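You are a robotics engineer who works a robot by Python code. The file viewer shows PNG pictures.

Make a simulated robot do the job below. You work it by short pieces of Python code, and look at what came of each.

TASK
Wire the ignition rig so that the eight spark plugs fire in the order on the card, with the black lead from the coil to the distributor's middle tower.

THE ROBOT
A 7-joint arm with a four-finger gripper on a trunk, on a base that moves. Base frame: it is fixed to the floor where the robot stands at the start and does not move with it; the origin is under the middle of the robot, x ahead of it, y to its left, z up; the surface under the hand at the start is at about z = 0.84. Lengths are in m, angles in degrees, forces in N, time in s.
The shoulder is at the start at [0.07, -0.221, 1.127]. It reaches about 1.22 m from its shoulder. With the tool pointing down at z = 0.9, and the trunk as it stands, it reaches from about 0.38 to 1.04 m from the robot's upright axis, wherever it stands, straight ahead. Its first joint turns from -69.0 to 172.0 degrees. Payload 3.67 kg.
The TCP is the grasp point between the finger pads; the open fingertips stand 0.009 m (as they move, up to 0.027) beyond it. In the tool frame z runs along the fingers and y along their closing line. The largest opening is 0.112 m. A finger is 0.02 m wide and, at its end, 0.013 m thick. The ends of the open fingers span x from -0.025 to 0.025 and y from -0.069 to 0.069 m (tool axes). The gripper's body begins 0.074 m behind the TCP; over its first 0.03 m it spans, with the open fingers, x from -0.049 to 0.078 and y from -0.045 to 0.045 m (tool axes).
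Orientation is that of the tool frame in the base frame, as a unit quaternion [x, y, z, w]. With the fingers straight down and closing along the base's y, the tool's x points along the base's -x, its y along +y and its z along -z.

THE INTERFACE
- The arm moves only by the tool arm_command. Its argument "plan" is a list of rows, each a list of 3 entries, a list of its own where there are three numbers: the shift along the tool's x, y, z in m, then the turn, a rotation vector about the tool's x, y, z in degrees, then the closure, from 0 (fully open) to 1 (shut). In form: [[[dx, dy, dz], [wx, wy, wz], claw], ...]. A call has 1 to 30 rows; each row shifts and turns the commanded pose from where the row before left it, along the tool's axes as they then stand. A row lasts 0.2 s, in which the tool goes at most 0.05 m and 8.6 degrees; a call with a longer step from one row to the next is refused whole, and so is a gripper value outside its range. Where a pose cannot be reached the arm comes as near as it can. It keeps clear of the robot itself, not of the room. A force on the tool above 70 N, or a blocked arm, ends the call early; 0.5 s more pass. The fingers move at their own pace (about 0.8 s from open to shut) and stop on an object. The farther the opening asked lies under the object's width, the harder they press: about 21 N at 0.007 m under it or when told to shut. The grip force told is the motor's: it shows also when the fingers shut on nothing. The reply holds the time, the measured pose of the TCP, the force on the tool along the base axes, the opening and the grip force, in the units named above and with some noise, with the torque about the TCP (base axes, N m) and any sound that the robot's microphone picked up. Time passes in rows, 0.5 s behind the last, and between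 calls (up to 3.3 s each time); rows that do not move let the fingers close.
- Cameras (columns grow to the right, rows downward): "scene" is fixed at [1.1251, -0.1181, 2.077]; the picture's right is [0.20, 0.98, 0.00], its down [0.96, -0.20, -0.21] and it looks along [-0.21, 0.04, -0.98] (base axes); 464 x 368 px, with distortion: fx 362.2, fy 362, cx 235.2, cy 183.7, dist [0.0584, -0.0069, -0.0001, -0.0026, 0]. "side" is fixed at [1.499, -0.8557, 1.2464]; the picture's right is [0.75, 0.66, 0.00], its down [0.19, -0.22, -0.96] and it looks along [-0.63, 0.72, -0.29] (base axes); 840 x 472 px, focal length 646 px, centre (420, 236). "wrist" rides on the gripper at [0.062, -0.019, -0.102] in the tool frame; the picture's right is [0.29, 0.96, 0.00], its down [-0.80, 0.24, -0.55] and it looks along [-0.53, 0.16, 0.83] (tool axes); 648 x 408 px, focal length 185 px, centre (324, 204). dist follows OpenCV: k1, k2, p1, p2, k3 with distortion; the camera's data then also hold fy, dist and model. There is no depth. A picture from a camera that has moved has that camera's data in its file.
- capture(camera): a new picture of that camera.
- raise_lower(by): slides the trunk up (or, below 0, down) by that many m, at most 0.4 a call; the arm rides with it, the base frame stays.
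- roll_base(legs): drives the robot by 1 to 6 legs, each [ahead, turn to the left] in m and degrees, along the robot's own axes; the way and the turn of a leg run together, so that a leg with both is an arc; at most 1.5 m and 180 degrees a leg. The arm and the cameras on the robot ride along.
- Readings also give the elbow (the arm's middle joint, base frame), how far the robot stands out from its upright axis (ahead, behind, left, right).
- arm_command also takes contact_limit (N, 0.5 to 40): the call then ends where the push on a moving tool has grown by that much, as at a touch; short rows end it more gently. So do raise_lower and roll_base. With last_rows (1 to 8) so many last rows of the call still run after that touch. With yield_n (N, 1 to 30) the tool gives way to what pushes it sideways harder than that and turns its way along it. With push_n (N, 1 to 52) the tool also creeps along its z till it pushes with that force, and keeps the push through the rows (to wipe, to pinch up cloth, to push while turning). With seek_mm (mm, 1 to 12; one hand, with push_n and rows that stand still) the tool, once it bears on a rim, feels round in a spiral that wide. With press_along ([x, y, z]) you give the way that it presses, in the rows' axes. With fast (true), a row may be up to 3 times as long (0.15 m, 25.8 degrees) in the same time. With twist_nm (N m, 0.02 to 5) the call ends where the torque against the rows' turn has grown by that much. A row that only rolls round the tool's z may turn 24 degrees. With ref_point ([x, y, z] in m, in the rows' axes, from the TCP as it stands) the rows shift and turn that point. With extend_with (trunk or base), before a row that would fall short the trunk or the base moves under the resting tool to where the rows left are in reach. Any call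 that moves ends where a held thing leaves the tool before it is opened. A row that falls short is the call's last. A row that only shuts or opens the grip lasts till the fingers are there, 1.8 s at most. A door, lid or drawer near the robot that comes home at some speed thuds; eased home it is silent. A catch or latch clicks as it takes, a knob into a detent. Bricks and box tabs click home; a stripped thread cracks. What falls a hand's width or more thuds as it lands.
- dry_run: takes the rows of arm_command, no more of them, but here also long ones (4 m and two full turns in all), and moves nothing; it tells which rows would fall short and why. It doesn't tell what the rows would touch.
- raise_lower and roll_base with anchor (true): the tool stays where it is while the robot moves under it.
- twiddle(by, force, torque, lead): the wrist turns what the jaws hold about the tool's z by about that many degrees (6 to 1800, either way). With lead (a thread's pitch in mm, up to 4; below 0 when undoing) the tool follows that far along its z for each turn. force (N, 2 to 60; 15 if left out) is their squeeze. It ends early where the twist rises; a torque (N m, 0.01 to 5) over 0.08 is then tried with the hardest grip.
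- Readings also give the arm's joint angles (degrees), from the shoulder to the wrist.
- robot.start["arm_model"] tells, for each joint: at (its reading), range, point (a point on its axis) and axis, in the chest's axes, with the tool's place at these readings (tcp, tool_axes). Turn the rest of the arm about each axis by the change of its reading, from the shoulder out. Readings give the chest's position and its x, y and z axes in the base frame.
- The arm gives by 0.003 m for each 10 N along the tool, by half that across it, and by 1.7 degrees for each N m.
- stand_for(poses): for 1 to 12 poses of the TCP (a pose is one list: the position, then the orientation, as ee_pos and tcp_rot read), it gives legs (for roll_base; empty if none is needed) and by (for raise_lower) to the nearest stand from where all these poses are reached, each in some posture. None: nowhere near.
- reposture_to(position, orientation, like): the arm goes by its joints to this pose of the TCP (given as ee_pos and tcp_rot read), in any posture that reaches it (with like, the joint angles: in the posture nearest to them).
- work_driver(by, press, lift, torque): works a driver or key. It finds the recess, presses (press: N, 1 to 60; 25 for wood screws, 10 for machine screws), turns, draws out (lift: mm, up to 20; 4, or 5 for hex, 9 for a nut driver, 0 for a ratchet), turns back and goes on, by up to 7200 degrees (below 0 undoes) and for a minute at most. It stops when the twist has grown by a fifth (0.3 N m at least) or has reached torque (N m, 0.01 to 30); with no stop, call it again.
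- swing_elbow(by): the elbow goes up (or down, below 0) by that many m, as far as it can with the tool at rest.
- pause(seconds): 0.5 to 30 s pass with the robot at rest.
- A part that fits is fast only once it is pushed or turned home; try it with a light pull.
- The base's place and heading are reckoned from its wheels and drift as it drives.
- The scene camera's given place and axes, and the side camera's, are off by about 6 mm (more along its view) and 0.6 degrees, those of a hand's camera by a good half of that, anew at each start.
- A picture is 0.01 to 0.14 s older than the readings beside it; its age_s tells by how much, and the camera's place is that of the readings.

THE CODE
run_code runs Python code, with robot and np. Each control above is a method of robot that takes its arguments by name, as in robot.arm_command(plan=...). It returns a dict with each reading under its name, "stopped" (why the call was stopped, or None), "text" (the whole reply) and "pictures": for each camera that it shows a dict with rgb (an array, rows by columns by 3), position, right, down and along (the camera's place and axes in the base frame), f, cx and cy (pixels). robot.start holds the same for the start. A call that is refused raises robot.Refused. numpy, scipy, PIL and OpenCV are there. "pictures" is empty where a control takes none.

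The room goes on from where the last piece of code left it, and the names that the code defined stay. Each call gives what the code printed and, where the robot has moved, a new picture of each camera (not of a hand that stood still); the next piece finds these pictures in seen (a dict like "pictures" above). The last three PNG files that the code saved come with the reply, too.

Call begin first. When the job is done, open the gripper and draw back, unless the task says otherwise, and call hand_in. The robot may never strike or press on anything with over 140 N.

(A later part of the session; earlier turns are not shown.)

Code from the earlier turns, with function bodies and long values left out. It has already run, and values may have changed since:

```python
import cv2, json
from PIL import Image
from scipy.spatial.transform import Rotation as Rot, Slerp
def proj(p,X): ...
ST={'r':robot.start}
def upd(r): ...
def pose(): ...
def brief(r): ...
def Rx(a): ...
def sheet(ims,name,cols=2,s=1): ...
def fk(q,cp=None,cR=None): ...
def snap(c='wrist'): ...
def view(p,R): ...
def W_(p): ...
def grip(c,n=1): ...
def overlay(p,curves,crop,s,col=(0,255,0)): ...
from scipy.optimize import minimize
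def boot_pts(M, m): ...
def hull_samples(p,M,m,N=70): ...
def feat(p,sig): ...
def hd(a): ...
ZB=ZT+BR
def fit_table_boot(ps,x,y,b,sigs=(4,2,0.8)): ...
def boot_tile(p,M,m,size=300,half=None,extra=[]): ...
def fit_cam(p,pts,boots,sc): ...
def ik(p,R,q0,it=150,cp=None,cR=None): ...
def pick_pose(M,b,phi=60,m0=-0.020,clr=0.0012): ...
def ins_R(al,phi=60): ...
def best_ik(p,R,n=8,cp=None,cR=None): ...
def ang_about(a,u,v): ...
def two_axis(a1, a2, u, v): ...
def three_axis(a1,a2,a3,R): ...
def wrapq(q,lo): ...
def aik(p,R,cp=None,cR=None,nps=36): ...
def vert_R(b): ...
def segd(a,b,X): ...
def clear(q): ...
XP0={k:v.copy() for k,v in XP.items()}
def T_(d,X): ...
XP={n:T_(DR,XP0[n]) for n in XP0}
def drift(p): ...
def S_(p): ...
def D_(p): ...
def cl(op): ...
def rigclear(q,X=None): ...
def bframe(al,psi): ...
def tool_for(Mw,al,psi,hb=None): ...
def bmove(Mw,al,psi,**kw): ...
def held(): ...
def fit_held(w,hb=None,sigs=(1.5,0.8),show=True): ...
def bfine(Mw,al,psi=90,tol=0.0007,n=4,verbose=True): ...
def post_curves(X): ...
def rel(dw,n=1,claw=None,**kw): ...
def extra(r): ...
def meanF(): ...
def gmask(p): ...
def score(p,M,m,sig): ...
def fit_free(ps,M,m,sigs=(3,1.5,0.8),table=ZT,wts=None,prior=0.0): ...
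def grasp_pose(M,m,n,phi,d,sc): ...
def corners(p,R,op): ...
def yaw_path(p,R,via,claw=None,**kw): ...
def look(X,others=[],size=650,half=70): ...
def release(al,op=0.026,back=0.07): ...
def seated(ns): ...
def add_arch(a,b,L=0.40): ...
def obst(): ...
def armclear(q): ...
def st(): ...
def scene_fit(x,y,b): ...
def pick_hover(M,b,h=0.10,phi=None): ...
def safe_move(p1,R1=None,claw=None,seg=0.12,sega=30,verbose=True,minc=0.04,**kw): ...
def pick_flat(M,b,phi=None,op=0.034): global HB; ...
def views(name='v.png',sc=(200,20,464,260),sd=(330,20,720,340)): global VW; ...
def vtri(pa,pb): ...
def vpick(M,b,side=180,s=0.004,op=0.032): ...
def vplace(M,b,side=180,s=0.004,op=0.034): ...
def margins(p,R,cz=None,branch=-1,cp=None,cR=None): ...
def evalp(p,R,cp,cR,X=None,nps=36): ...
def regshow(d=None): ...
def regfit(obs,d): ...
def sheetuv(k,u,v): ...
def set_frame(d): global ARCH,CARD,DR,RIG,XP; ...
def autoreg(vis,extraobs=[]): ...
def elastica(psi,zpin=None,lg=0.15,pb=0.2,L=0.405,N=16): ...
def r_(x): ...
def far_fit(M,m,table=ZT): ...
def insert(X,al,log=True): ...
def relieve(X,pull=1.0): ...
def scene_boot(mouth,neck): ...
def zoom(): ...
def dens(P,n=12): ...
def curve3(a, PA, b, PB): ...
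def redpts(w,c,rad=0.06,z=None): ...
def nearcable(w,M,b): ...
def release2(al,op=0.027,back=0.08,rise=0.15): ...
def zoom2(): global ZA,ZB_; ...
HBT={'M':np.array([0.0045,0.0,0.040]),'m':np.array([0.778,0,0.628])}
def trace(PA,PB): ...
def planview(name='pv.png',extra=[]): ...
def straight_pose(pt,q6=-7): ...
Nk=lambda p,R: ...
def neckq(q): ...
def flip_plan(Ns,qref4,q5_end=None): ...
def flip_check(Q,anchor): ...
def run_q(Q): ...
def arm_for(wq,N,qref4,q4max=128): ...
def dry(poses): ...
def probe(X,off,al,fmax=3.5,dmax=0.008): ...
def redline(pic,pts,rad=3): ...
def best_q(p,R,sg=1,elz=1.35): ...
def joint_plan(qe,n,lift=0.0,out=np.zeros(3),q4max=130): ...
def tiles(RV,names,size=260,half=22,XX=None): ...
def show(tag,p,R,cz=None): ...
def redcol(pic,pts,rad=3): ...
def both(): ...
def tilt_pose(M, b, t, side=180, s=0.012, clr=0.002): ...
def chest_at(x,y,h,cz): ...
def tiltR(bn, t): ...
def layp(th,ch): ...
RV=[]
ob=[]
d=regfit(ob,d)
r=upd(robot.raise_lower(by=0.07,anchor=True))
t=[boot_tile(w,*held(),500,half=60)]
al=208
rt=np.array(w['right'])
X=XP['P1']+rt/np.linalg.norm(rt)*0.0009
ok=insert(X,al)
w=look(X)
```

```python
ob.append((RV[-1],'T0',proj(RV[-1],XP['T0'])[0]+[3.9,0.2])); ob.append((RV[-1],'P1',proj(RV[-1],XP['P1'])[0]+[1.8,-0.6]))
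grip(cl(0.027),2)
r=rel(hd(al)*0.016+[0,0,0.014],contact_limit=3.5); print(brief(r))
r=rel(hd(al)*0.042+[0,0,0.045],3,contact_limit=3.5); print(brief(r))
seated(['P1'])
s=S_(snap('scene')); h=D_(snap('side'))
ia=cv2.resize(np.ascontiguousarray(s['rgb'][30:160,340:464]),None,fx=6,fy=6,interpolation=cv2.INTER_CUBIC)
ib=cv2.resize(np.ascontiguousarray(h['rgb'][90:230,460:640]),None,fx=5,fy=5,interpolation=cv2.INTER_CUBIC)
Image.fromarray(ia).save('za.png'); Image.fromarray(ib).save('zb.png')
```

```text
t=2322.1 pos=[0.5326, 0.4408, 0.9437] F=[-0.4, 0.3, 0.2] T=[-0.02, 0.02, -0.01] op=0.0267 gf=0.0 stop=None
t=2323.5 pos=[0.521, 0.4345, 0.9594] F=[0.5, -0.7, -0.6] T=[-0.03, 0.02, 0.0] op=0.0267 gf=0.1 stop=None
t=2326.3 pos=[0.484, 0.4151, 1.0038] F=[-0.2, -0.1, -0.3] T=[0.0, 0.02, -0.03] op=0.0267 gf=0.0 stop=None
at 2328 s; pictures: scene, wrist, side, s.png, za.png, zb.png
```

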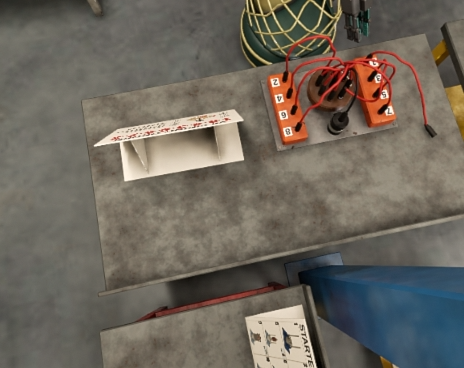

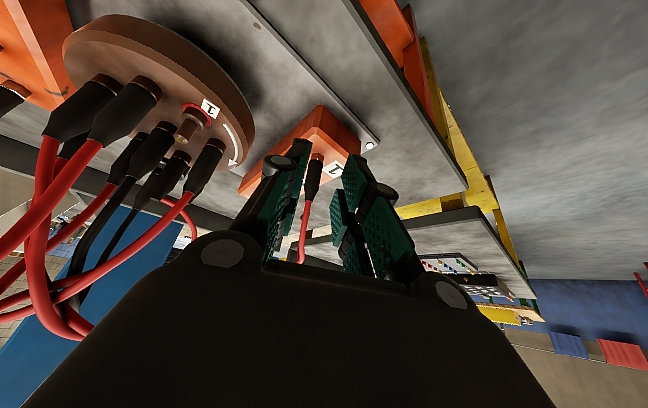

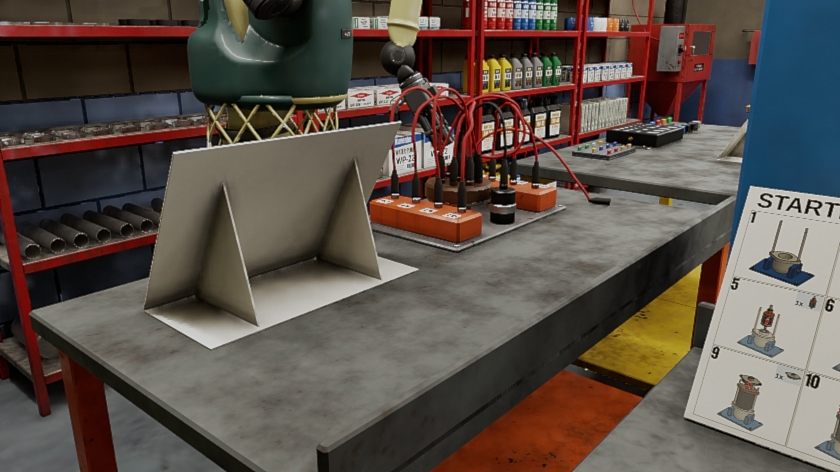

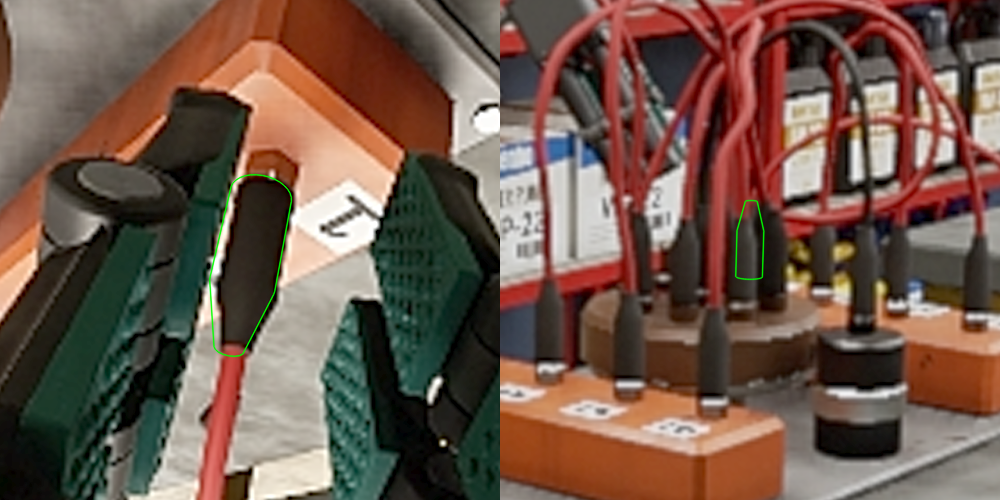

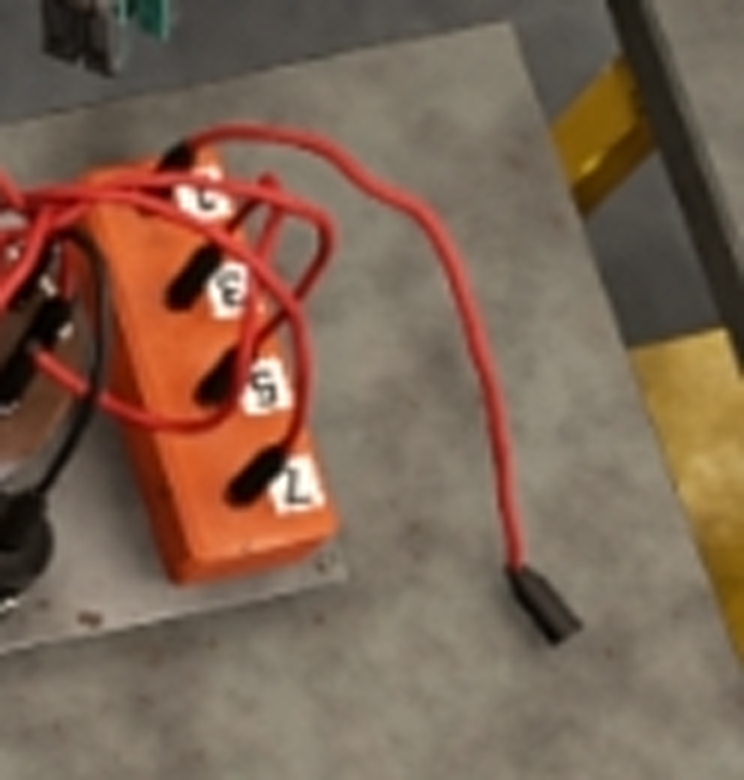

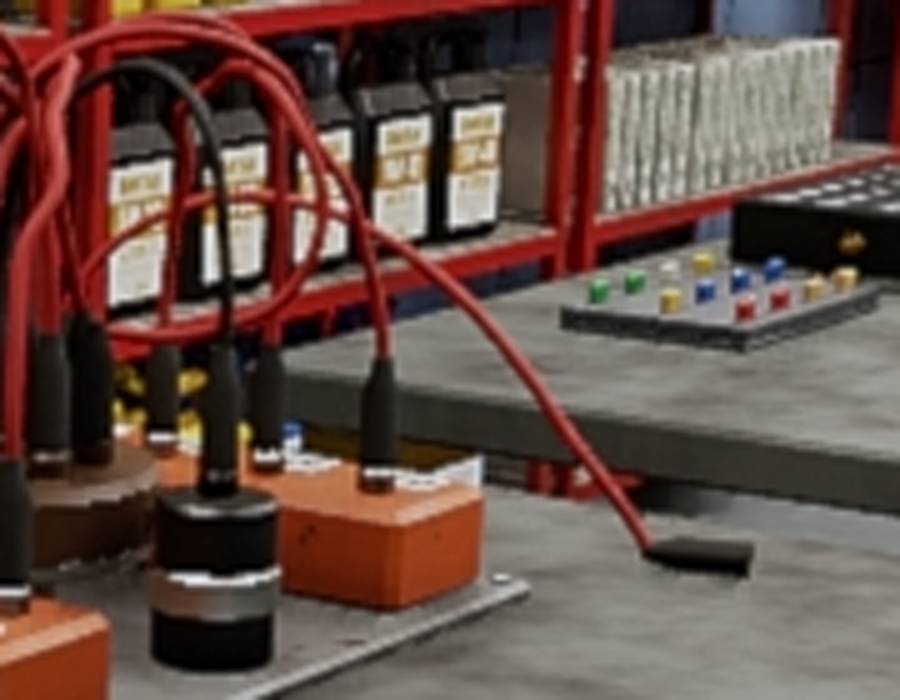

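```python
d=regfit(ob,d); print({n:np.round((T_(d,XP0[n])-XP[n])*1000,1) for n in ('P1','T0')}); set_frame(d)
M,b=scene_boot((434.5,135.8),(425.5,124.7)); N=M-hd(b)*0.054; v=N-XP['P1']; print('neck',N,'dist',np.hypot(*v[:2]),'az',np.degrees(np.arctan2(v[1],v[0])))
for az,be in [(33,-17),(40,-10),(45,-5),(33,83),(42,90)]:
    N2=np.r_[(XP['P1']+hd(az)*0.31)[:2],ZB]; M2=N2+hd(be)*0.054; p,R=pick_pose(M2,be,39,-0.031); print(az,be,np.round(M2,3))
    for cz in (1.25,1.33):
        cp=np.array(ST['r']['chest position']); cp[2]=cz; cR=np.array(ST['r']['chest axes']).T
        A_=[a for a in aik(p,R,cp,cR,72) if a[2][2]>cz+0.05]
        print('   ',cz,[[(round(float(a[0])),np.round(a[1]).astype(int).tolist(),round(armclear(a[1]),3)) for a in A_ if np.sign(a[1][5])==sg][:1] for sg in (-1,1)])
```

```text
[ 0.0104 -0.0177 -0.0002 -1.2506] 11 1.0759644398641655
{'P1': array([-1.2,  0.6, -0. ]), 'T0': array([-0.4,  0.8, -0. ])}
scene [0.8532 0.6367 0.8505] 20.4 0.62
neck [0.8026 0.6179 0.8505] dist 0.29696634935594757 az 33.90154323224162
33 -17 [0.868 0.605 0.85 ]
    1.25 [[(42, [100, 19, 47, 74, -113, -58, -73], np.float64(0.147))], [(42, [100, 19, 47, 74, 67, 58, 107], np.float64(0.147))]]
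    1.33 [[(32, [100, 9, 28, 69, -104, -45, -66], np.float64(0.129))], [(32, [100, 9, 28, 69, 76, 45, 114], np.float64(0.129))]]
40 -10 [0.847 0.642 0.85 ]
    1.25 [[(41, [101, 18, 47, 77, -115, -55, -75], np.float64(0.163))], [(41, [101, 18, 47, 77, 64, 55, 105], np.float64(0.163))]]
    1.33 [[(33, [99, 10, 33, 72, -111, -45, -67], np.float64(0.142))], [(33, [99, 10, 33, 72, 69, 45, 113], np.float64(0.142))]]
45 -5 [0.829 0.667 0.85 ]
    1.25 [[(43, [99, 20, 51, 79, -120, -56, -77], np.float64(0.167))], [(43, [99, 20, 51, 79, 60, 56, 103], np.float64(0.167))]]
    1.33 [[(32, [100, 9, 32, 75, -114, -43, -67], np.float64(0.156))], [(32, [100, 9, 32, 75, 66, 43, 113], np.float64(0.156))]]
33 83 [0.823 0.675 0.85 ]
    1.25 [[(48, [101, 25, 39, 66, -8, -32, 104], np.float64(0.079))], [(31, [108, 8, 7, 66, -132, 38, -108], np.float64(0.092))]]
    1.33 [[(36, [100, 13, 16, 61, 37, -34, 75], np.float64(0.038))], [(31, [101, 8, 7, 61, -130, 38, -112], np.float64(0.044))]]
42 90 [0.786 0.714 0.85 ]
    1.25 [[(48, [99, 25, 44, 67, -14, -34, 104], np.float64(0.086))], [(29, [109, 6, 7, 67, -132, 41, -112], np.float64(0.11))]]
    1.33 [[(33, [100, 10, 16, 62, 37, -36, 71], np.float64(0.058))], [(28, [101, 5, 7, 62, -130, 40, -115], np.float64(0.064))]]
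at 2329 s; pictures: scene, wrist, side
```

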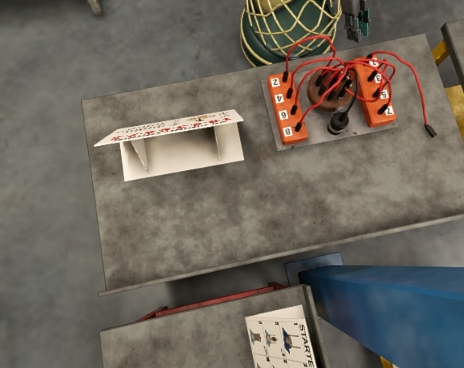

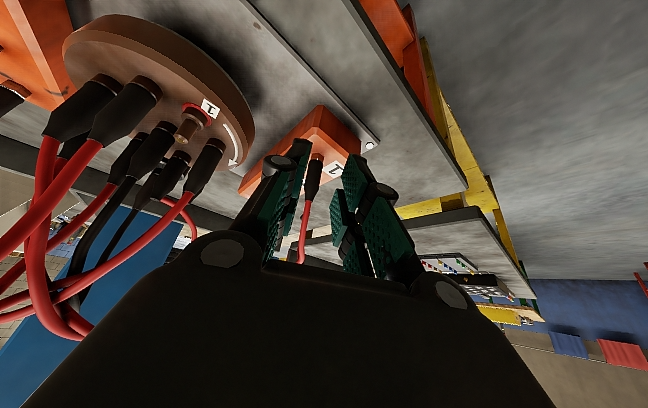

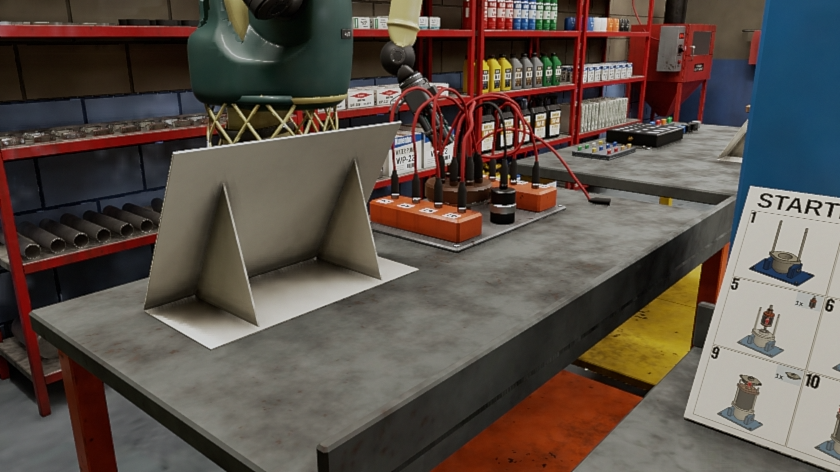

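```python
s=S_(snap('scene')); h=D_(snap('side'))
PA=np.array([(240,130),(310,142),(370,185),(420,212),(455,275),(485,370),(500,460),(513,565)])/6+[340,30]
PB=np.array([(85,275),(110,240),(180,205),(250,197),(330,208),(400,250),(470,305),(530,380),(590,465),(650,548)])/5+[460,90]
C3=curve3(s,PA,h,PB); print(np.round(C3[::2],3))
dv=C3[-1,:3]-C3[-8,:3]; print(np.degrees(np.arctan2(dv[1],dv[0])),np.degrees(np.arctan2(-dv[2],np.hypot(*dv[:2]))))
```

```text
[[0.56  0.474 0.986 0.002]
 [0.58  0.48  1.007 0.   ]
 [0.593 0.491 1.016 0.   ]
 [0.612 0.5   1.021 0.001]
 [0.628 0.509 1.023 0.   ]
 [0.638 0.521 1.021 0.   ]
 [0.648 0.533 1.019 0.   ]
 [0.665 0.54  1.013 0.001]
 [0.681 0.549 1.003 0.001]
 [0.703 0.557 0.989 0.   ]
 [0.724 0.566 0.973 0.001]
 [0.742 0.576 0.95  0.001]
 [0.76  0.591 0.919 0.   ]
 [0.781 0.605 0.887 0.   ]
 [0.803 0.617 0.856 0.001]]
31.794114024272826 51.018029608569684
at 2330 s; pictures: scene, wrist, side
```

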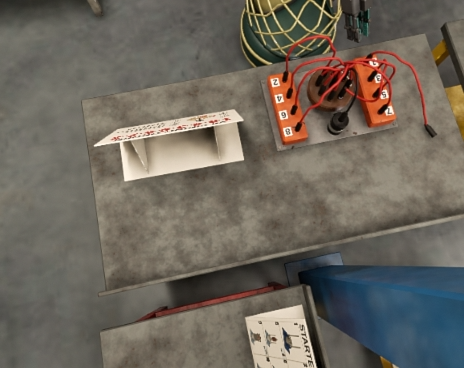

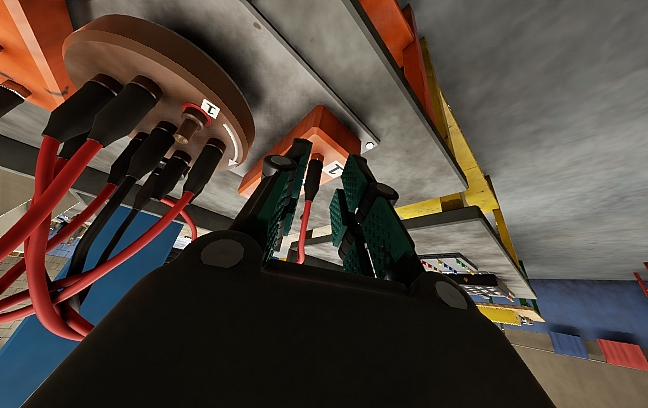

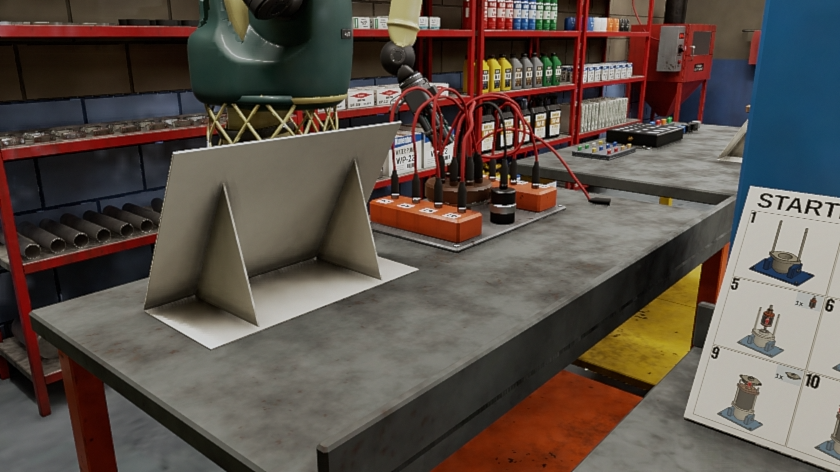

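```python
safe_move([0.47,0.50,1.09],tiltR(20,30),claw=cl(0.034))
safe_move([0.56,0.62,1.11],tiltR(20,5))
safe_move([0.72,0.65,1.10],tiltR(20,0))
r=upd(robot.raise_lower(by=-0.125,anchor=True)); print(brief(r),r['chest position'],np.round(r['joint angles']),r['elbow'],armclear(r['joint angles']))
c=M-hd(b)*0.004
safe_move([c[0],c[1],1.06],vert_R(b+180),step=0.025); r=upd(robot.pause(seconds=1)); print(r['chest axes'][2],r['elbow'])
q,e,_=ik(np.array([c[0],c[1],0.87]),vert_R(b+180),r['joint angles']); print(np.round(q),e,armclear(q))
```

```text
t=2331.6 pos=[0.4688, 0.4982, 1.0868] F=[-0.4, 0.2, -0.4] op=0.0335 err [-1.2 -1.8 -3.2] q [142 -13  -1 137 -15  26  24] card 0.54 rig 0.22 
t=2333.4 pos=[0.559, 0.6232, 1.1064] F=[0.0, 0.1, -0.2] op=0.0335 err [-1.   3.2 -3.6] q [137  -3  13 106 -17 -27  25] card 0.62 rig 0.22 
t=2336.3 pos=[0.7229, 0.652, 1.1009] F=[0.6, -0.2, 0.0] op=0.0335 err [2.9 2.  0.9] q [122   1  13  76 -16 -48  16] card 0.62 rig 0.21 
t=2338.7 pos=[0.723, 0.6524, 1.1018] F=[-0.7, 0.0, -0.5] T=[0.0, 0.01, -0.02] op=0.0335 gf=0.1 stop=None [-0.1621, 0.4689, 1.2452] [130.   2.  15.  76. -15. -57.  16.] [0.3776, 0.4098, 1.5541] 0.2086535134178229
t=2340.9 pos=[0.8519, 0.6316, 1.0607] F=[0.0, 0.0, -0.6] op=0.0335 err [ 2.4 -3.7  0.7] q [115   3  14  48 -15 -68   8] card 0.55 rig 0.22 
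[0.0003, -0.0002, 1.0] [0.4445, 0.4254, 1.4301]
[101.   2.  14.  44. -16. -59.   8.] 2.078496218812039e-05 0.10228441954258195
at 2342 s; pictures: scene, wrist, side
```

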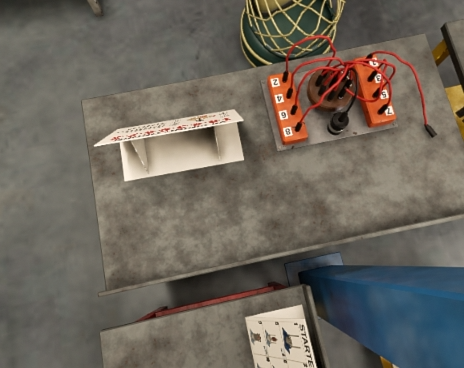

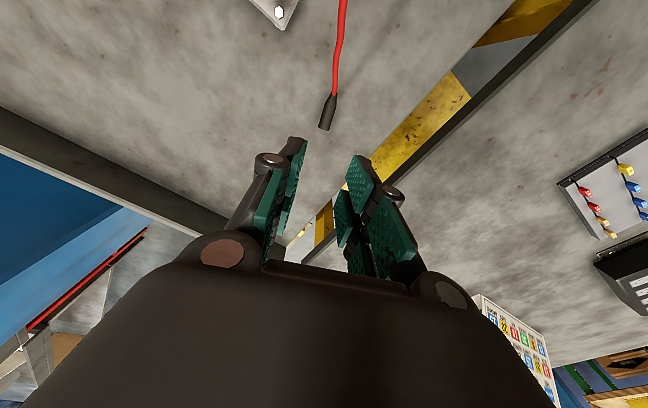

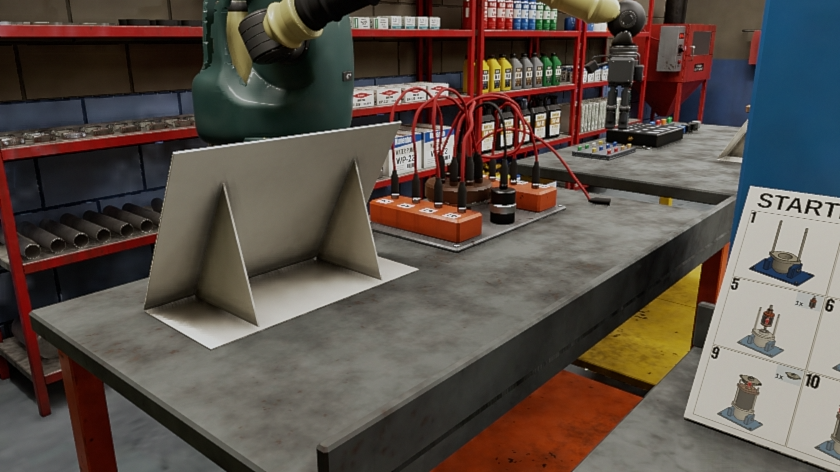

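```python
w=W_(snap()); M,b,sc=fit_table_boot([w],M[0],M[1],b); print(M,b,sc)
vpick(M,b,180,0.004)
N=M-hd(b)*0.054; N2=np.r_[(XP['P1']+hd(38)*0.312)[:2],ZB]; be=86
for s_ in (0.33,0.66,1.0):
    bi=b+(be-b)*s_; Mi=N+(N2-N)*s_+hd(bi)*0.054; c=Mi-hd(bi)*0.004
    safe_move([c[0],c[1],0.892],vert_R(bi+180),step=0.012,ang=5)
M,b=vplace(N2+hd(be)*0.054,be,180,0.004)
```

```text
[0.8531 0.6342 0.8505] 18.48813566210163 0.6988169562631662
t=2344.8 pos=[0.8494, 0.6348, 0.9211] F=[-0.4, 0.5, -0.3] op=0.0315 err [0.1 1.9 1.8] q [106   3  14  47 -16 -60  10] card 0.51 rig 0.13 
[0.8521 0.6349 0.8505] 18.44033203025974 0.6793596344411966
t=2348.5 pos=[0.8469, 0.6346, 0.8689] F=[0.2, -0.4, 0.1] T=[0.0, 0.01, 0.0] op=0.0315 gf=0.0 stop=None err [-1.4  0.9 -0.4] 0.12
t=2349.2 pos=[0.8472, 0.6344, 0.8694] F=[0.3, -0.1, 0.0] T=[-0.01, -0.03, -0.02] op=0.0183 gf=21.0 stop=None
t=2350.0 pos=[0.8463, 0.6362, 0.8943] F=[-0.3, 0.6, -0.6] op=0.0183 err [-0.9  1.8 -0.1] q [104   2  14  47 -16 -59  10] card 0.51 rig 0.12 
t=2352.0 pos=[0.8417, 0.6538, 0.8909] F=[-0.3, 0.2, -0.7] op=0.0183 err [ 1.9 -4.9 -1.1] q [103   2  17  46 -20 -59  -9] card 0.52 rig 0.13 
t=2353.4 pos=[0.8239, 0.6808, 0.8921] F=[0.6, 0.1, -0.7] op=0.0183 err [-0.7  1.2  0.1] q [103   2  20  47 -24 -59 -28] card 0.52 rig 0.14 
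t=2354.7 pos=[0.8064, 0.6949, 0.8912] F=[0.2, 0.2, 0.0] op=0.0183 err [ 1.   0.7 -0.8] q [104   3  25  51 -30 -58 -46] card 0.52 rig 0.15 
t=2355.2 pos=[0.804, 0.6927, 0.8881] F=[0.5, -0.8, -0.5] op=0.0183 err [-1.4 -1.5  0.1] q [104   3  25  51 -30 -58 -47] card 0.52 rig 0.14 
t=2357.3 pos=[0.8069, 0.6947, 0.87] F=[-0.8, 0.2, 0.6] T=[-0.01, 0.0, 0.02] op=0.0183 gf=21.2 stop=stopped in row 7: the force on the tool changed by as much as was asked; the commanded pose now lies on the row's line, as far along as the tool got err [1.5 0.5 2. ] 0.53
t=2358.1 pos=[0.8072, 0.6947, 0.8697] F=[-0.4, 0.3, -0.2] T=[-0.04, 0.0, -0.01] op=0.0338 gf=0.0 stop=None
t=2360.6 pos=[0.8027, 0.6946, 0.9523] F=[0.1, -0.1, 0.4] op=0.0338 err [-2.7  0.4  2.3] q [109   3  25  54 -28 -60 -46] card 0.54 rig 0.18 
[0.8061 0.6991 0.8505] 87.65833189822796 0.6364153192108678
at 2361 s; pictures: scene, wrist, side, a.png, b.png
```

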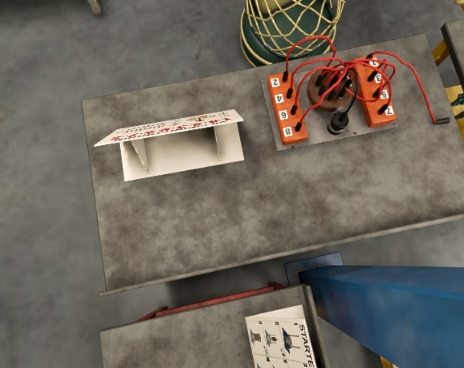

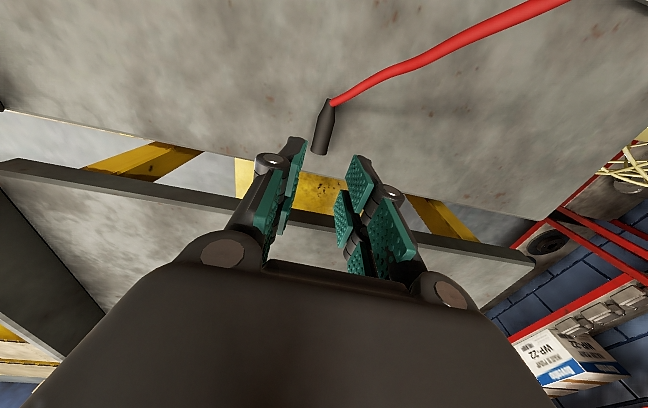

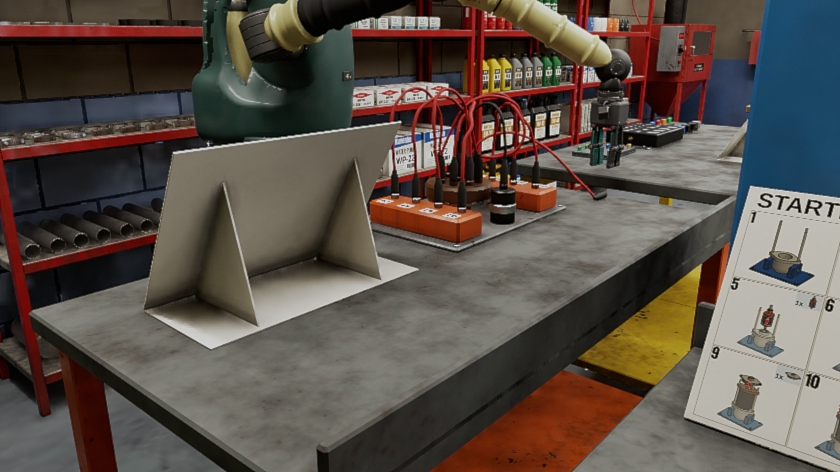

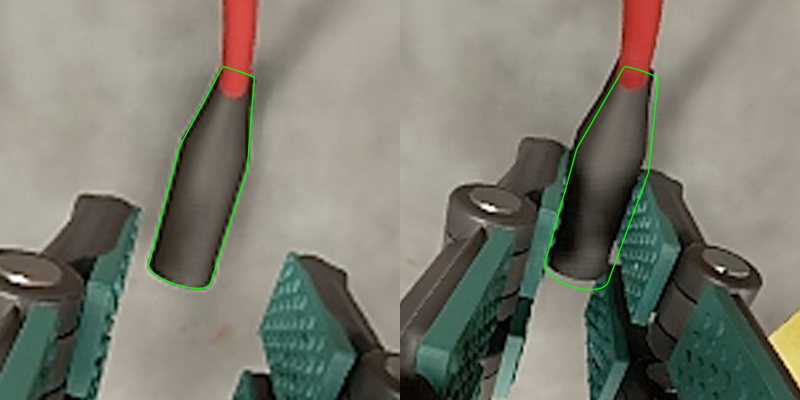

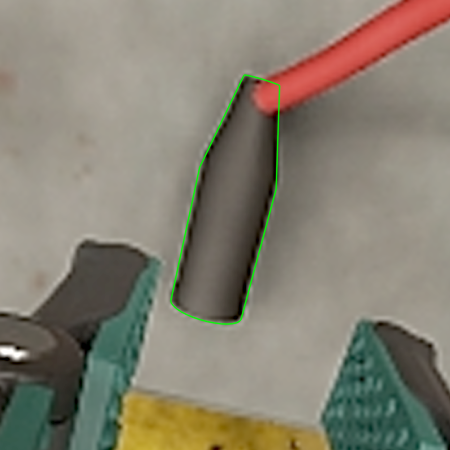

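```python
M0=-0.031; pk,Rk=pick_pose(M,b,39,M0)
def track(poses,q,cz=None,n=6,tag=None):
    cp=np.array(ST['r']['chest position']); cR=np.array(ST['r']['chest axes']).T
    if cz: cp[2]=cz
    p0,R0=fk(q,cp,cR)[:2]; R0=Rot.from_matrix(R0)
    for p,R in poses:
        sl=Slerp([0,1],Rot.concatenate([R0,R])); worst=0
        for i in range(1,n+1):
            q,e,_=ik(p0+(p-p0)*i/n,sl(i/n),q,100,cp,cR); worst=max(worst,e)
        print(np.round(p,3),np.round(q).astype(int),round(worst,4),round(armclear(q),3) if not cz else ''); p0,R0=p,R
    return q
c=np.array([0.80,0.69,1.06])
pre=[(c,vert_R(266)),(c,vert_R(180)),(c,vert_R(110)),(pk+[0,0,0.12],Rk),(pk,Rk)]
q=track(pre,ST['r']['joint angles'])
CW=[((0.80,0.70,0.96),88,0),((0.75,0.67,1.03),92,45),((0.68,0.65,1.05),98,90),((0.55,0.63,1.05),115,90),((0.46,0.53,1.05),135,90),((0.46,0.42,1.05),150,90),((0.52,0.35,1.03),157,90),(XP['T0'],157,90)]
print('carry'); q2=track([tool_for(np.array(m),a,ps,HBT) for m,a,ps in CW],q)
print('carry other'); A_=best_q(pk,Rk,1,1.3); q3=track([tool_for(np.array(m),a,ps,HBT) for m,a,ps in CW],A_[0][1])
```

```text
[0.8  0.69 1.06] [116   5  26  56 -27 -66 -47] 0.0002 0.241
[0.8  0.69 1.06] [119  -3  10  56  -8 -63  30] 0.0 0.245
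[0.8  0.69 1.06] [119 -10  -3  56   8 -63  92] 0.0 0.245
[0.805 0.671 0.998] [117  13  15  70  29 -40  85] 0.0 0.095
[0.805 0.671 0.878] [107  13  18  65  30 -37  79] 0.0 0.018
carry
[0.799 0.671 0.988] [117  13  15  71  29 -40  84] 0.0 0.087
[0.75 0.67 1.07] [125 -16  -9  67  12 -61 109] 0.0 0.226
[0.676 0.678 1.079] [122 -23   2  65 -33 -85 132] 0.0002 0.29
[0.538 0.656 1.079] [138 -23  17  97 -46 -68 141] 0.0001 0.295
[0.44  0.55  1.079] [153 -23  22 126 -66 -47 152] 0.0 0.28
[0.435 0.434 1.079] [ 155  -16   13  143 -106  -41  172] 0.0001 0.254
[0.494 0.361 1.059] [ 148    1    4  143 -130  -49  172] 0.0001 0.164
[0.552 0.335 0.989] [ 138    8    1  135 -138  -54  172] 0.0 0.096
carry other
[0.799 0.671 0.988] [ 118    6    5   71 -135   44 -105] 0.0 0.094
[0.75 0.67 1.07] [ 123  -21  -19   67 -155   63  -78] 0.0 0.226
[0.676 0.678 1.079] [  89  -23  -62    9 -164  115  -69] 0.1037 0.283
[0.538 0.656 1.079] [  86  -23  -64    2 -164  115  -76] 0.2482 0.274
[0.44  0.55  1.079] [  84  -23  -68    2 -164  115  -87] 0.4063 0.266
[0.435 0.434 1.079] [  84  -17  -68    2 -164  115 -102] 0.4985 0.217
[0.494 0.361 1.059] [  85   -6 -127    2  -99  110 -117] 0.5013 0.135
[0.552 0.335 0.989] [  79   -3 -118    2 -109   99 -115] 0.494 0.054
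at 2361 s; pictures: none, as the robot has not moved
```

```python
zoom2()
c7=trace([(772,412),(785,330),(765,260),(700,200),(620,165),(560,165)],[(835,505),(822,380),(790,310),(735,210),(680,160),(600,140),(520,150),(470,185)])
print(np.round(c7[::3],3))
REAL=c7[:,:3]
for cz in (1.245,1.30,1.34):
    cp=np.array(ST['r']['chest position']); cp[2]=cz; cR=np.array(ST['r']['chest axes']).T
    for a in [a for a in aik(pk,Rk,cp,cR,36) if a[1][5]<0 and a[2][2]>cz+0.05 and abs(a[1][2])<80]:
        p,R,pts,_=fk(a[1],cp,cR)
        f=lambda X:round(min(segd(pts[3],pts[5],X)-0.047,segd(pts[5],p-R[:,2]*0.12,X)-0.045),3)
        print(cz,np.round(a[1]).astype(int),np.round(a[2],2),f(REAL),f(obst()))
```

```text
[[0.737 0.452 0.971 0.   ]
 [0.73  0.431 1.038 0.   ]
 [0.715 0.416 1.075 0.001]
 [0.699 0.395 1.104 0.   ]
 [0.677 0.373 1.117 0.   ]
 [0.656 0.349 1.117 0.001]
 [0.644 0.33  1.111 0.   ]]
1.245 [101  24  39  66  -7 -34 101] [0.49 0.27 1.31] 0.01 -0.011
1.245 [104  19  29  66  10 -34  91] [0.49 0.3  1.34] 0.022 0.002
1.245 [107  14  20  66  26 -36  82] [0.48 0.33 1.36] 0.035 0.015
1.245 [108   9  11  66  40 -39  74] [0.48 0.37 1.37] 0.046 0.025
1.245 [109   4   3  66  53 -43  68] [0.46 0.41 1.38] 0.054 0.034
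1.245 [108  -1  -6  66  64 -48  64] [0.45 0.45 1.37] 0.059 0.041
1.245 [108  -6 -15  66  74 -53  61] [0.44 0.49 1.37] 0.062 0.048
1.245 [106 -11 -23  66  83 -59  60] [0.42 0.53 1.35] 0.065 0.054
1.245 [103 -16 -32  66  91 -64  60] [0.41 0.56 1.33] 0.067 0.057
1.245 [100 -20 -42  66 100 -70  60] [0.39 0.59 1.3 ] 0.069 0.058
1.3 [102  14  20  62  27 -35  79] [0.49 0.34 1.37] 0.039 0.02
1.3 [103   9  12  62  42 -38  71] [0.48 0.38 1.38] 0.049 0.029
1.3 [104   4   3  62  54 -42  66] [0.47 0.42 1.39] 0.056 0.037
1.3 [103  -1  -6  62  66 -47  62] [0.46 0.46 1.39] 0.06 0.044
1.3 [103  -6 -15  62  76 -52  60] [0.45 0.49 1.38] 0.063 0.049
1.3 [101 -10 -24  62  85 -57  58] [0.43 0.53 1.36] 0.066 0.055
1.34 [100   4   3  59  55 -42  65] [0.48 0.42 1.39] 0.056 0.038
at 2362 s; pictures: scene, wrist, side, za.png, zb.png
```

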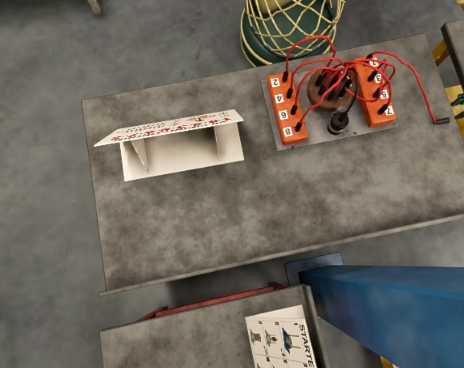

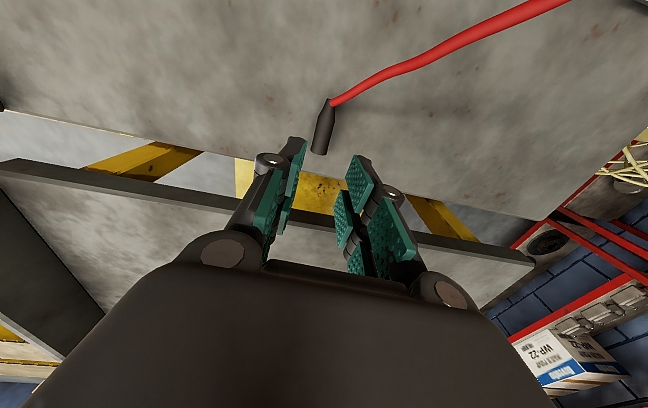

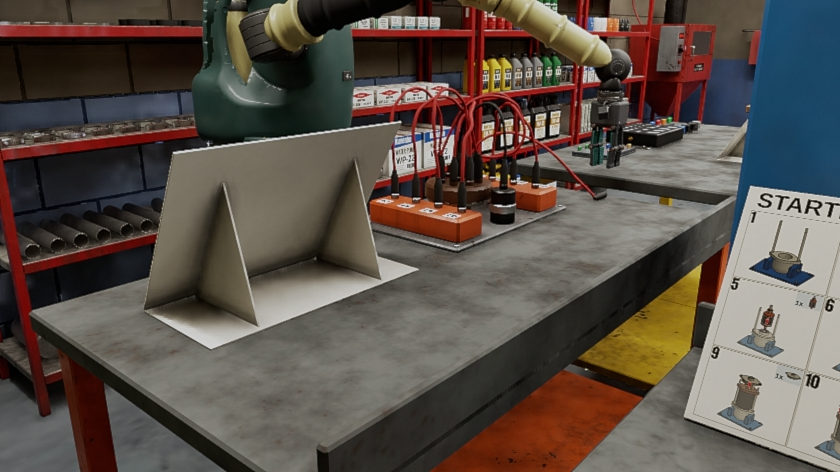

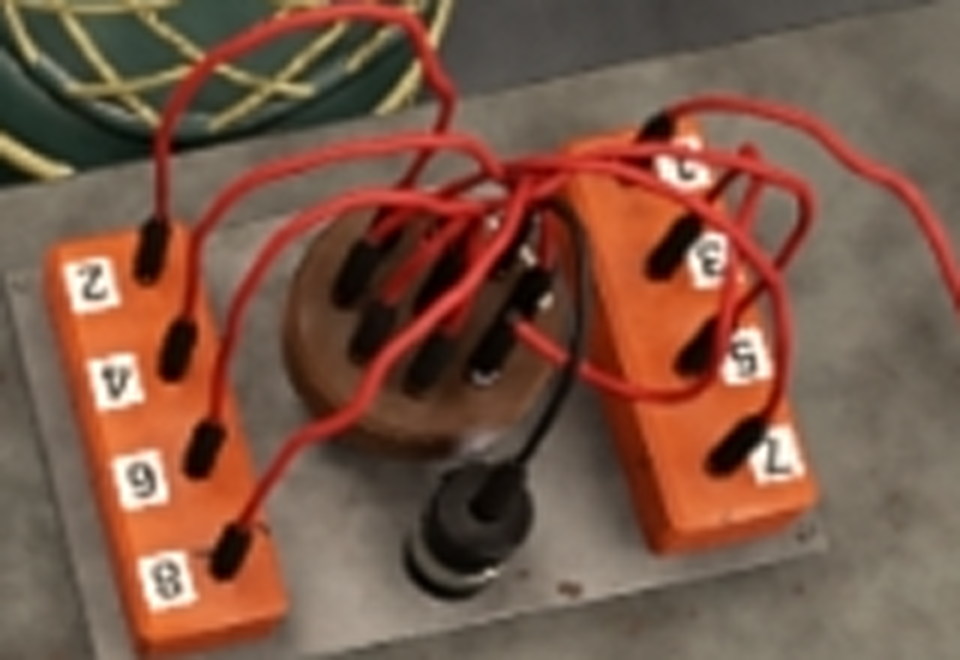

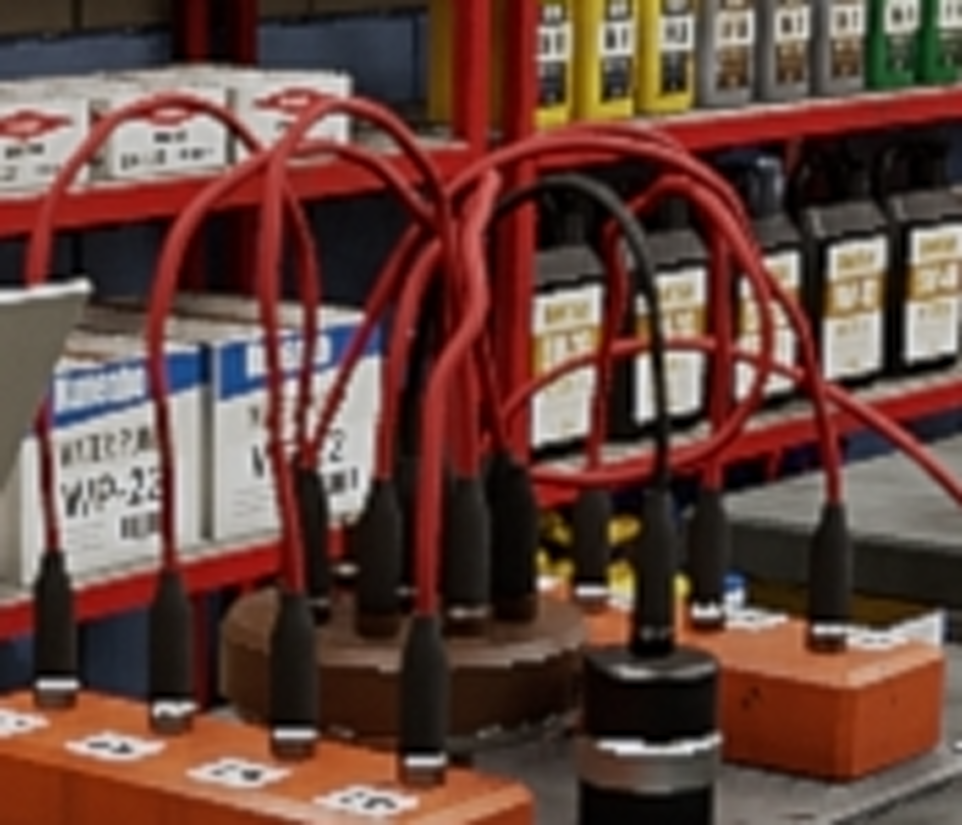

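```python
for p_,R_ in pre[:3]: safe_move(p_,R_)
safe_move(pk+[0,0,0.14],Rk)
r=upd(robot.swing_elbow(by=0.1)); print(r['elbow'],np.round(r['joint angles']))
M,b=pick_hover(M,b,0.08,phi=39)
```

```text
t=2363.7 pos=[0.8021, 0.6904, 1.0609] F=[0.0, 0.1, 0.4] op=0.0338 err [2.1 0.4 0.9] q [116   4  25  55 -27 -66 -48] card 0.57 rig 0.24 
t=2368.1 pos=[0.8028, 0.6902, 1.057] F=[0.0, -0.1, -1.3] op=0.0338 err [ 2.8  0.2 -3. ] q [118  -3  10  55  -8 -63  31] card 0.61 rig 0.25 
t=2371.8 pos=[0.7973, 0.6911, 1.0589] F=[0.1, -0.5, 0.5] op=0.0338 err [-2.7  1.1 -1.1] q [119  -9  -3  56   8 -63  93] card 0.64 rig 0.24 
t=2373.9 pos=[0.8066, 0.6699, 1.0168] F=[0.4, 0.7, 0.5] op=0.0338 err [ 1.7 -1.1 -1.6] q [118  12  15  70  29 -41  85] card 0.46 rig 0.11 
[0.4452, 0.3622, 1.465] [119.  10.  10.  70.  35. -44.  82.]
t=2375.7 pos=[0.8057, 0.6706, 0.9594] F=[-0.3, 0.4, 0.4] op=0.0338 err [ 0.8 -0.4  1. ] q [114  10  12  69  36 -40  79] card 0.45 rig 0.07 
hover fit [0.8061 0.6974 0.8505] 71.6 0.39
at pick: q [111.  12.  15.  74.  44. -23.  80.] e 0.0 card 0.442 rig 0.023
at 2376 s; pictures: scene, wrist, side, a.png
```

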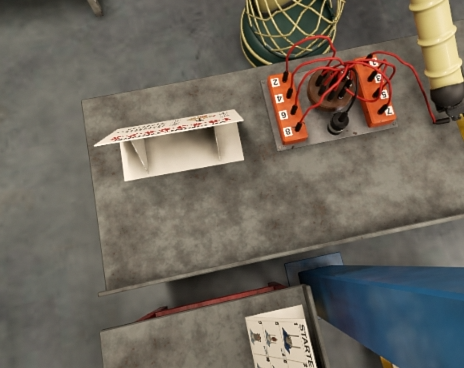

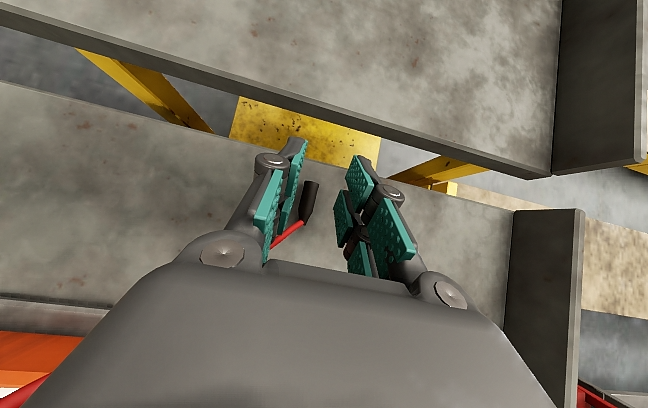

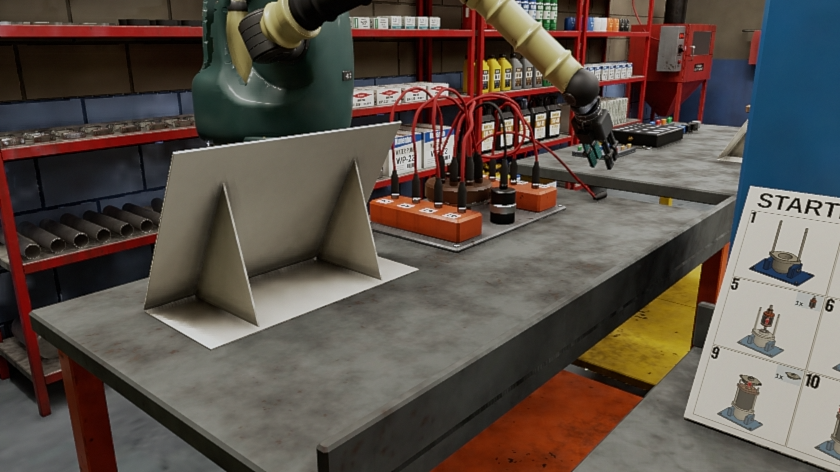

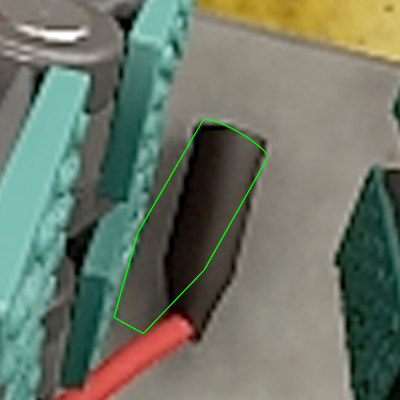

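```python
def fit_table_boot(ps,x,y,b,sigs=(4,2,0.8)):
    v=np.array([x*1000,y*1000,b]); v[:2]-=hd(b)[:2]*25; v0=v.copy()
    def un(v): return np.array([v[0]/1000,v[1]/1000,ZB])+hd(v[2])*0.025,hd(v[2])
    for sg in [min(s_,1.2) for s_ in sigs[-2:]]:
        f=lambda v:-sum(score(p,*un(v),sg) for p in ps)/len(ps)+0.002*(v[2]-v0[2])**2+0.002*np.sum((v[:2]-v0[:2])**2)
        o=minimize(f,v,method='Nelder-Mead',options=dict(initial_simplex=v+np.vstack([np.zeros(3),np.diag([sg,sg,sg])]),xatol=0.05,fatol=1e-4)); v=o.x
    M,m=un(v); return M,v[2],-o.fun
w=W_(snap()); M,b,sc=fit_table_boot([w],0.8061,0.6991,87.7); print(M,b,sc); sheet([boot_tile(w,M,hd(b),450)],'a.png',1)
pk,Rk=pick_pose(M,b,39,M0); q,e,_=ik(pk,Rk,ST['r']['joint angles']); print(np.round(q),armclear(q),rigclear(q))
```

```text
[0.8051 0.6986 0.8505] 87.55386843546697 0.502728248894943
[108.  11.  14.  65.  37. -38.  76.] 0.02237155765379238 (np.float64(0.10654665731907233), np.float64(0.099147799269116))
at 2377 s; pictures: scene, wrist, side, a.png
```

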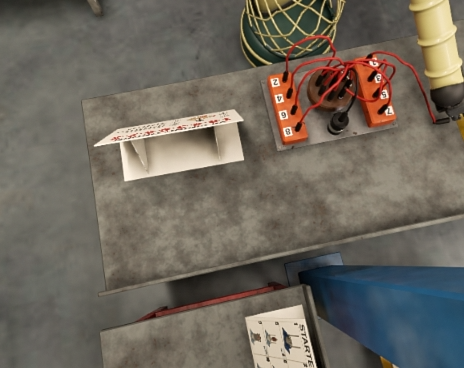

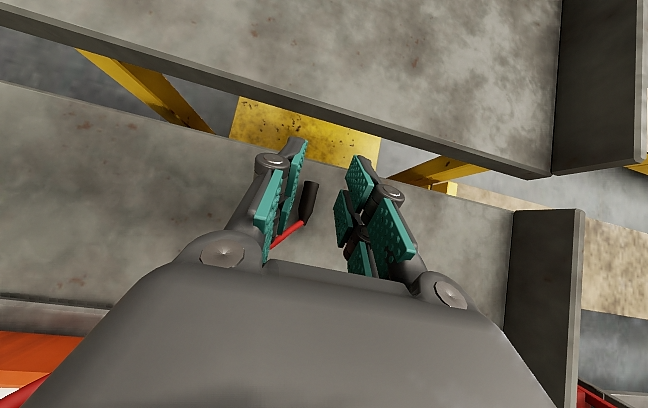

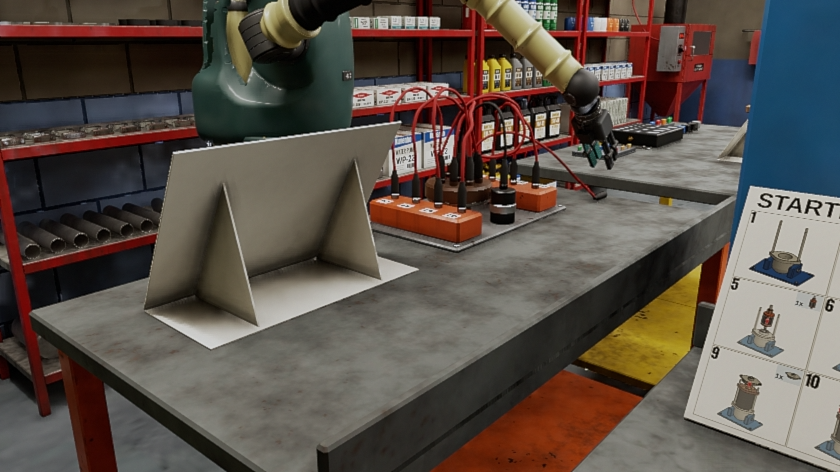

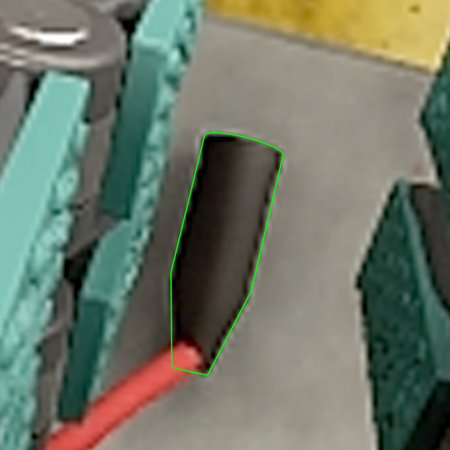

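```python
p,R=pose(); cp=np.array(ST['r']['chest position']); cR=np.array(ST['r']['chest axes']).T
A_=[a[1] for a in aik(p,R,cp,cR,144) if a[1][5]<0 and a[2][2]>1.3 and abs(a[1][2])<80]
Q=[np.array(ST['r']['joint angles'])]+[min(A_,key=lambda q:abs(q[2]-t)) for t in (0,-10)]
print([np.round(q) for q in Q]); run_q(Q)
q,e,_=ik(pk,Rk,ST['r']['joint angles']); print(np.round(q),armclear(q))
_sw=robot.swing_elbow
if armclear(q)>0.04: b3=pick_flat(M,b,phi=39,op=0.028)
```

```text
[array([115.,  10.,  12.,  69.,  36., -40.,  79.]), array([115.,   3.,   0.,  69.,  52., -46.,  71.]), array([115.,  -4., -10.,  69.,  66., -52.,  66.])]
t=2377.9 pos=[0.8062, 0.6705, 0.9599] F=[0.0, -0.4, -0.6] T=[0.02, 0.0, 0.01] op=0.0338 gf=0.2 stop=None [115.   3.   1.  69.  52. -46.  71.] 1.2464 []
t=2379.2 pos=[0.8058, 0.6709, 0.9599] F=[0.0, 0.6, 0.0] T=[0.0, -0.04, 0.01] op=0.0338 gf=0.1 stop=None [115.  -2.  -8.  69.  63. -51.  67.] 1.2479 []
[108.  -1.  -6.  66.  65. -48.  63.] 0.04161573921143305
t=2379.9 pos=[0.8049, 0.6705, 0.9034] F=[-0.2, -1.3, -0.1] op=0.0276 err [ 1. -0. -1.] q [110  -1  -6  67  64 -49  64] card 0.48 rig 0.05 
[0.806  0.6992 0.8505] 87.6 0.4
t=2381.6 pos=[0.8031, 0.6708, 0.8878] F=[-0.8, -1.0, 0.4] T=[-0.02, 0.0, 0.02] op=0.0276 gf=0.1 stop=None err [-1.8 -0.3  1.1] 0.32
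t=2382.9 pos=[0.8056, 0.6703, 0.8777] F=[-0.4, 1.2, 0.4] T=[0.0, -0.04, 0.0] op=0.0276 gf=0.0 stop=None err [ 0.7 -0.8 -1. ] 0.41
corner 0.5
in tool [ 0.0046 -0.0013  0.0386] [0.7756 0.1062 0.6222] 0.21
t=2384.2 pos=[0.8064, 0.6716, 0.8787] F=[0.6, 0.0, -0.6] T=[-0.02, 0.01, 0.02] op=0.0179 gf=19.9 stop=None
{'M': array([0.0031, 0.0003, 0.0386]), 'm': array([0.78  , 0.    , 0.6258])}
t=2386.1 pos=[0.804, 0.6719, 0.9379] F=[-0.2, 0.7, 0.6] op=0.0179 err [-2.4  0.4 -0.8] q [113  -2  -8  68  64 -50  66] card 0.49 rig 0.07 
held fit [ 1.0357 -0.1649  1.1406  0.0114 -0.0264] [0.0041 0.0001 0.0398] [ 0.7801 -0.0005  0.6256] 0.48
at 2387 s; pictures: scene, wrist, side, a.png
```

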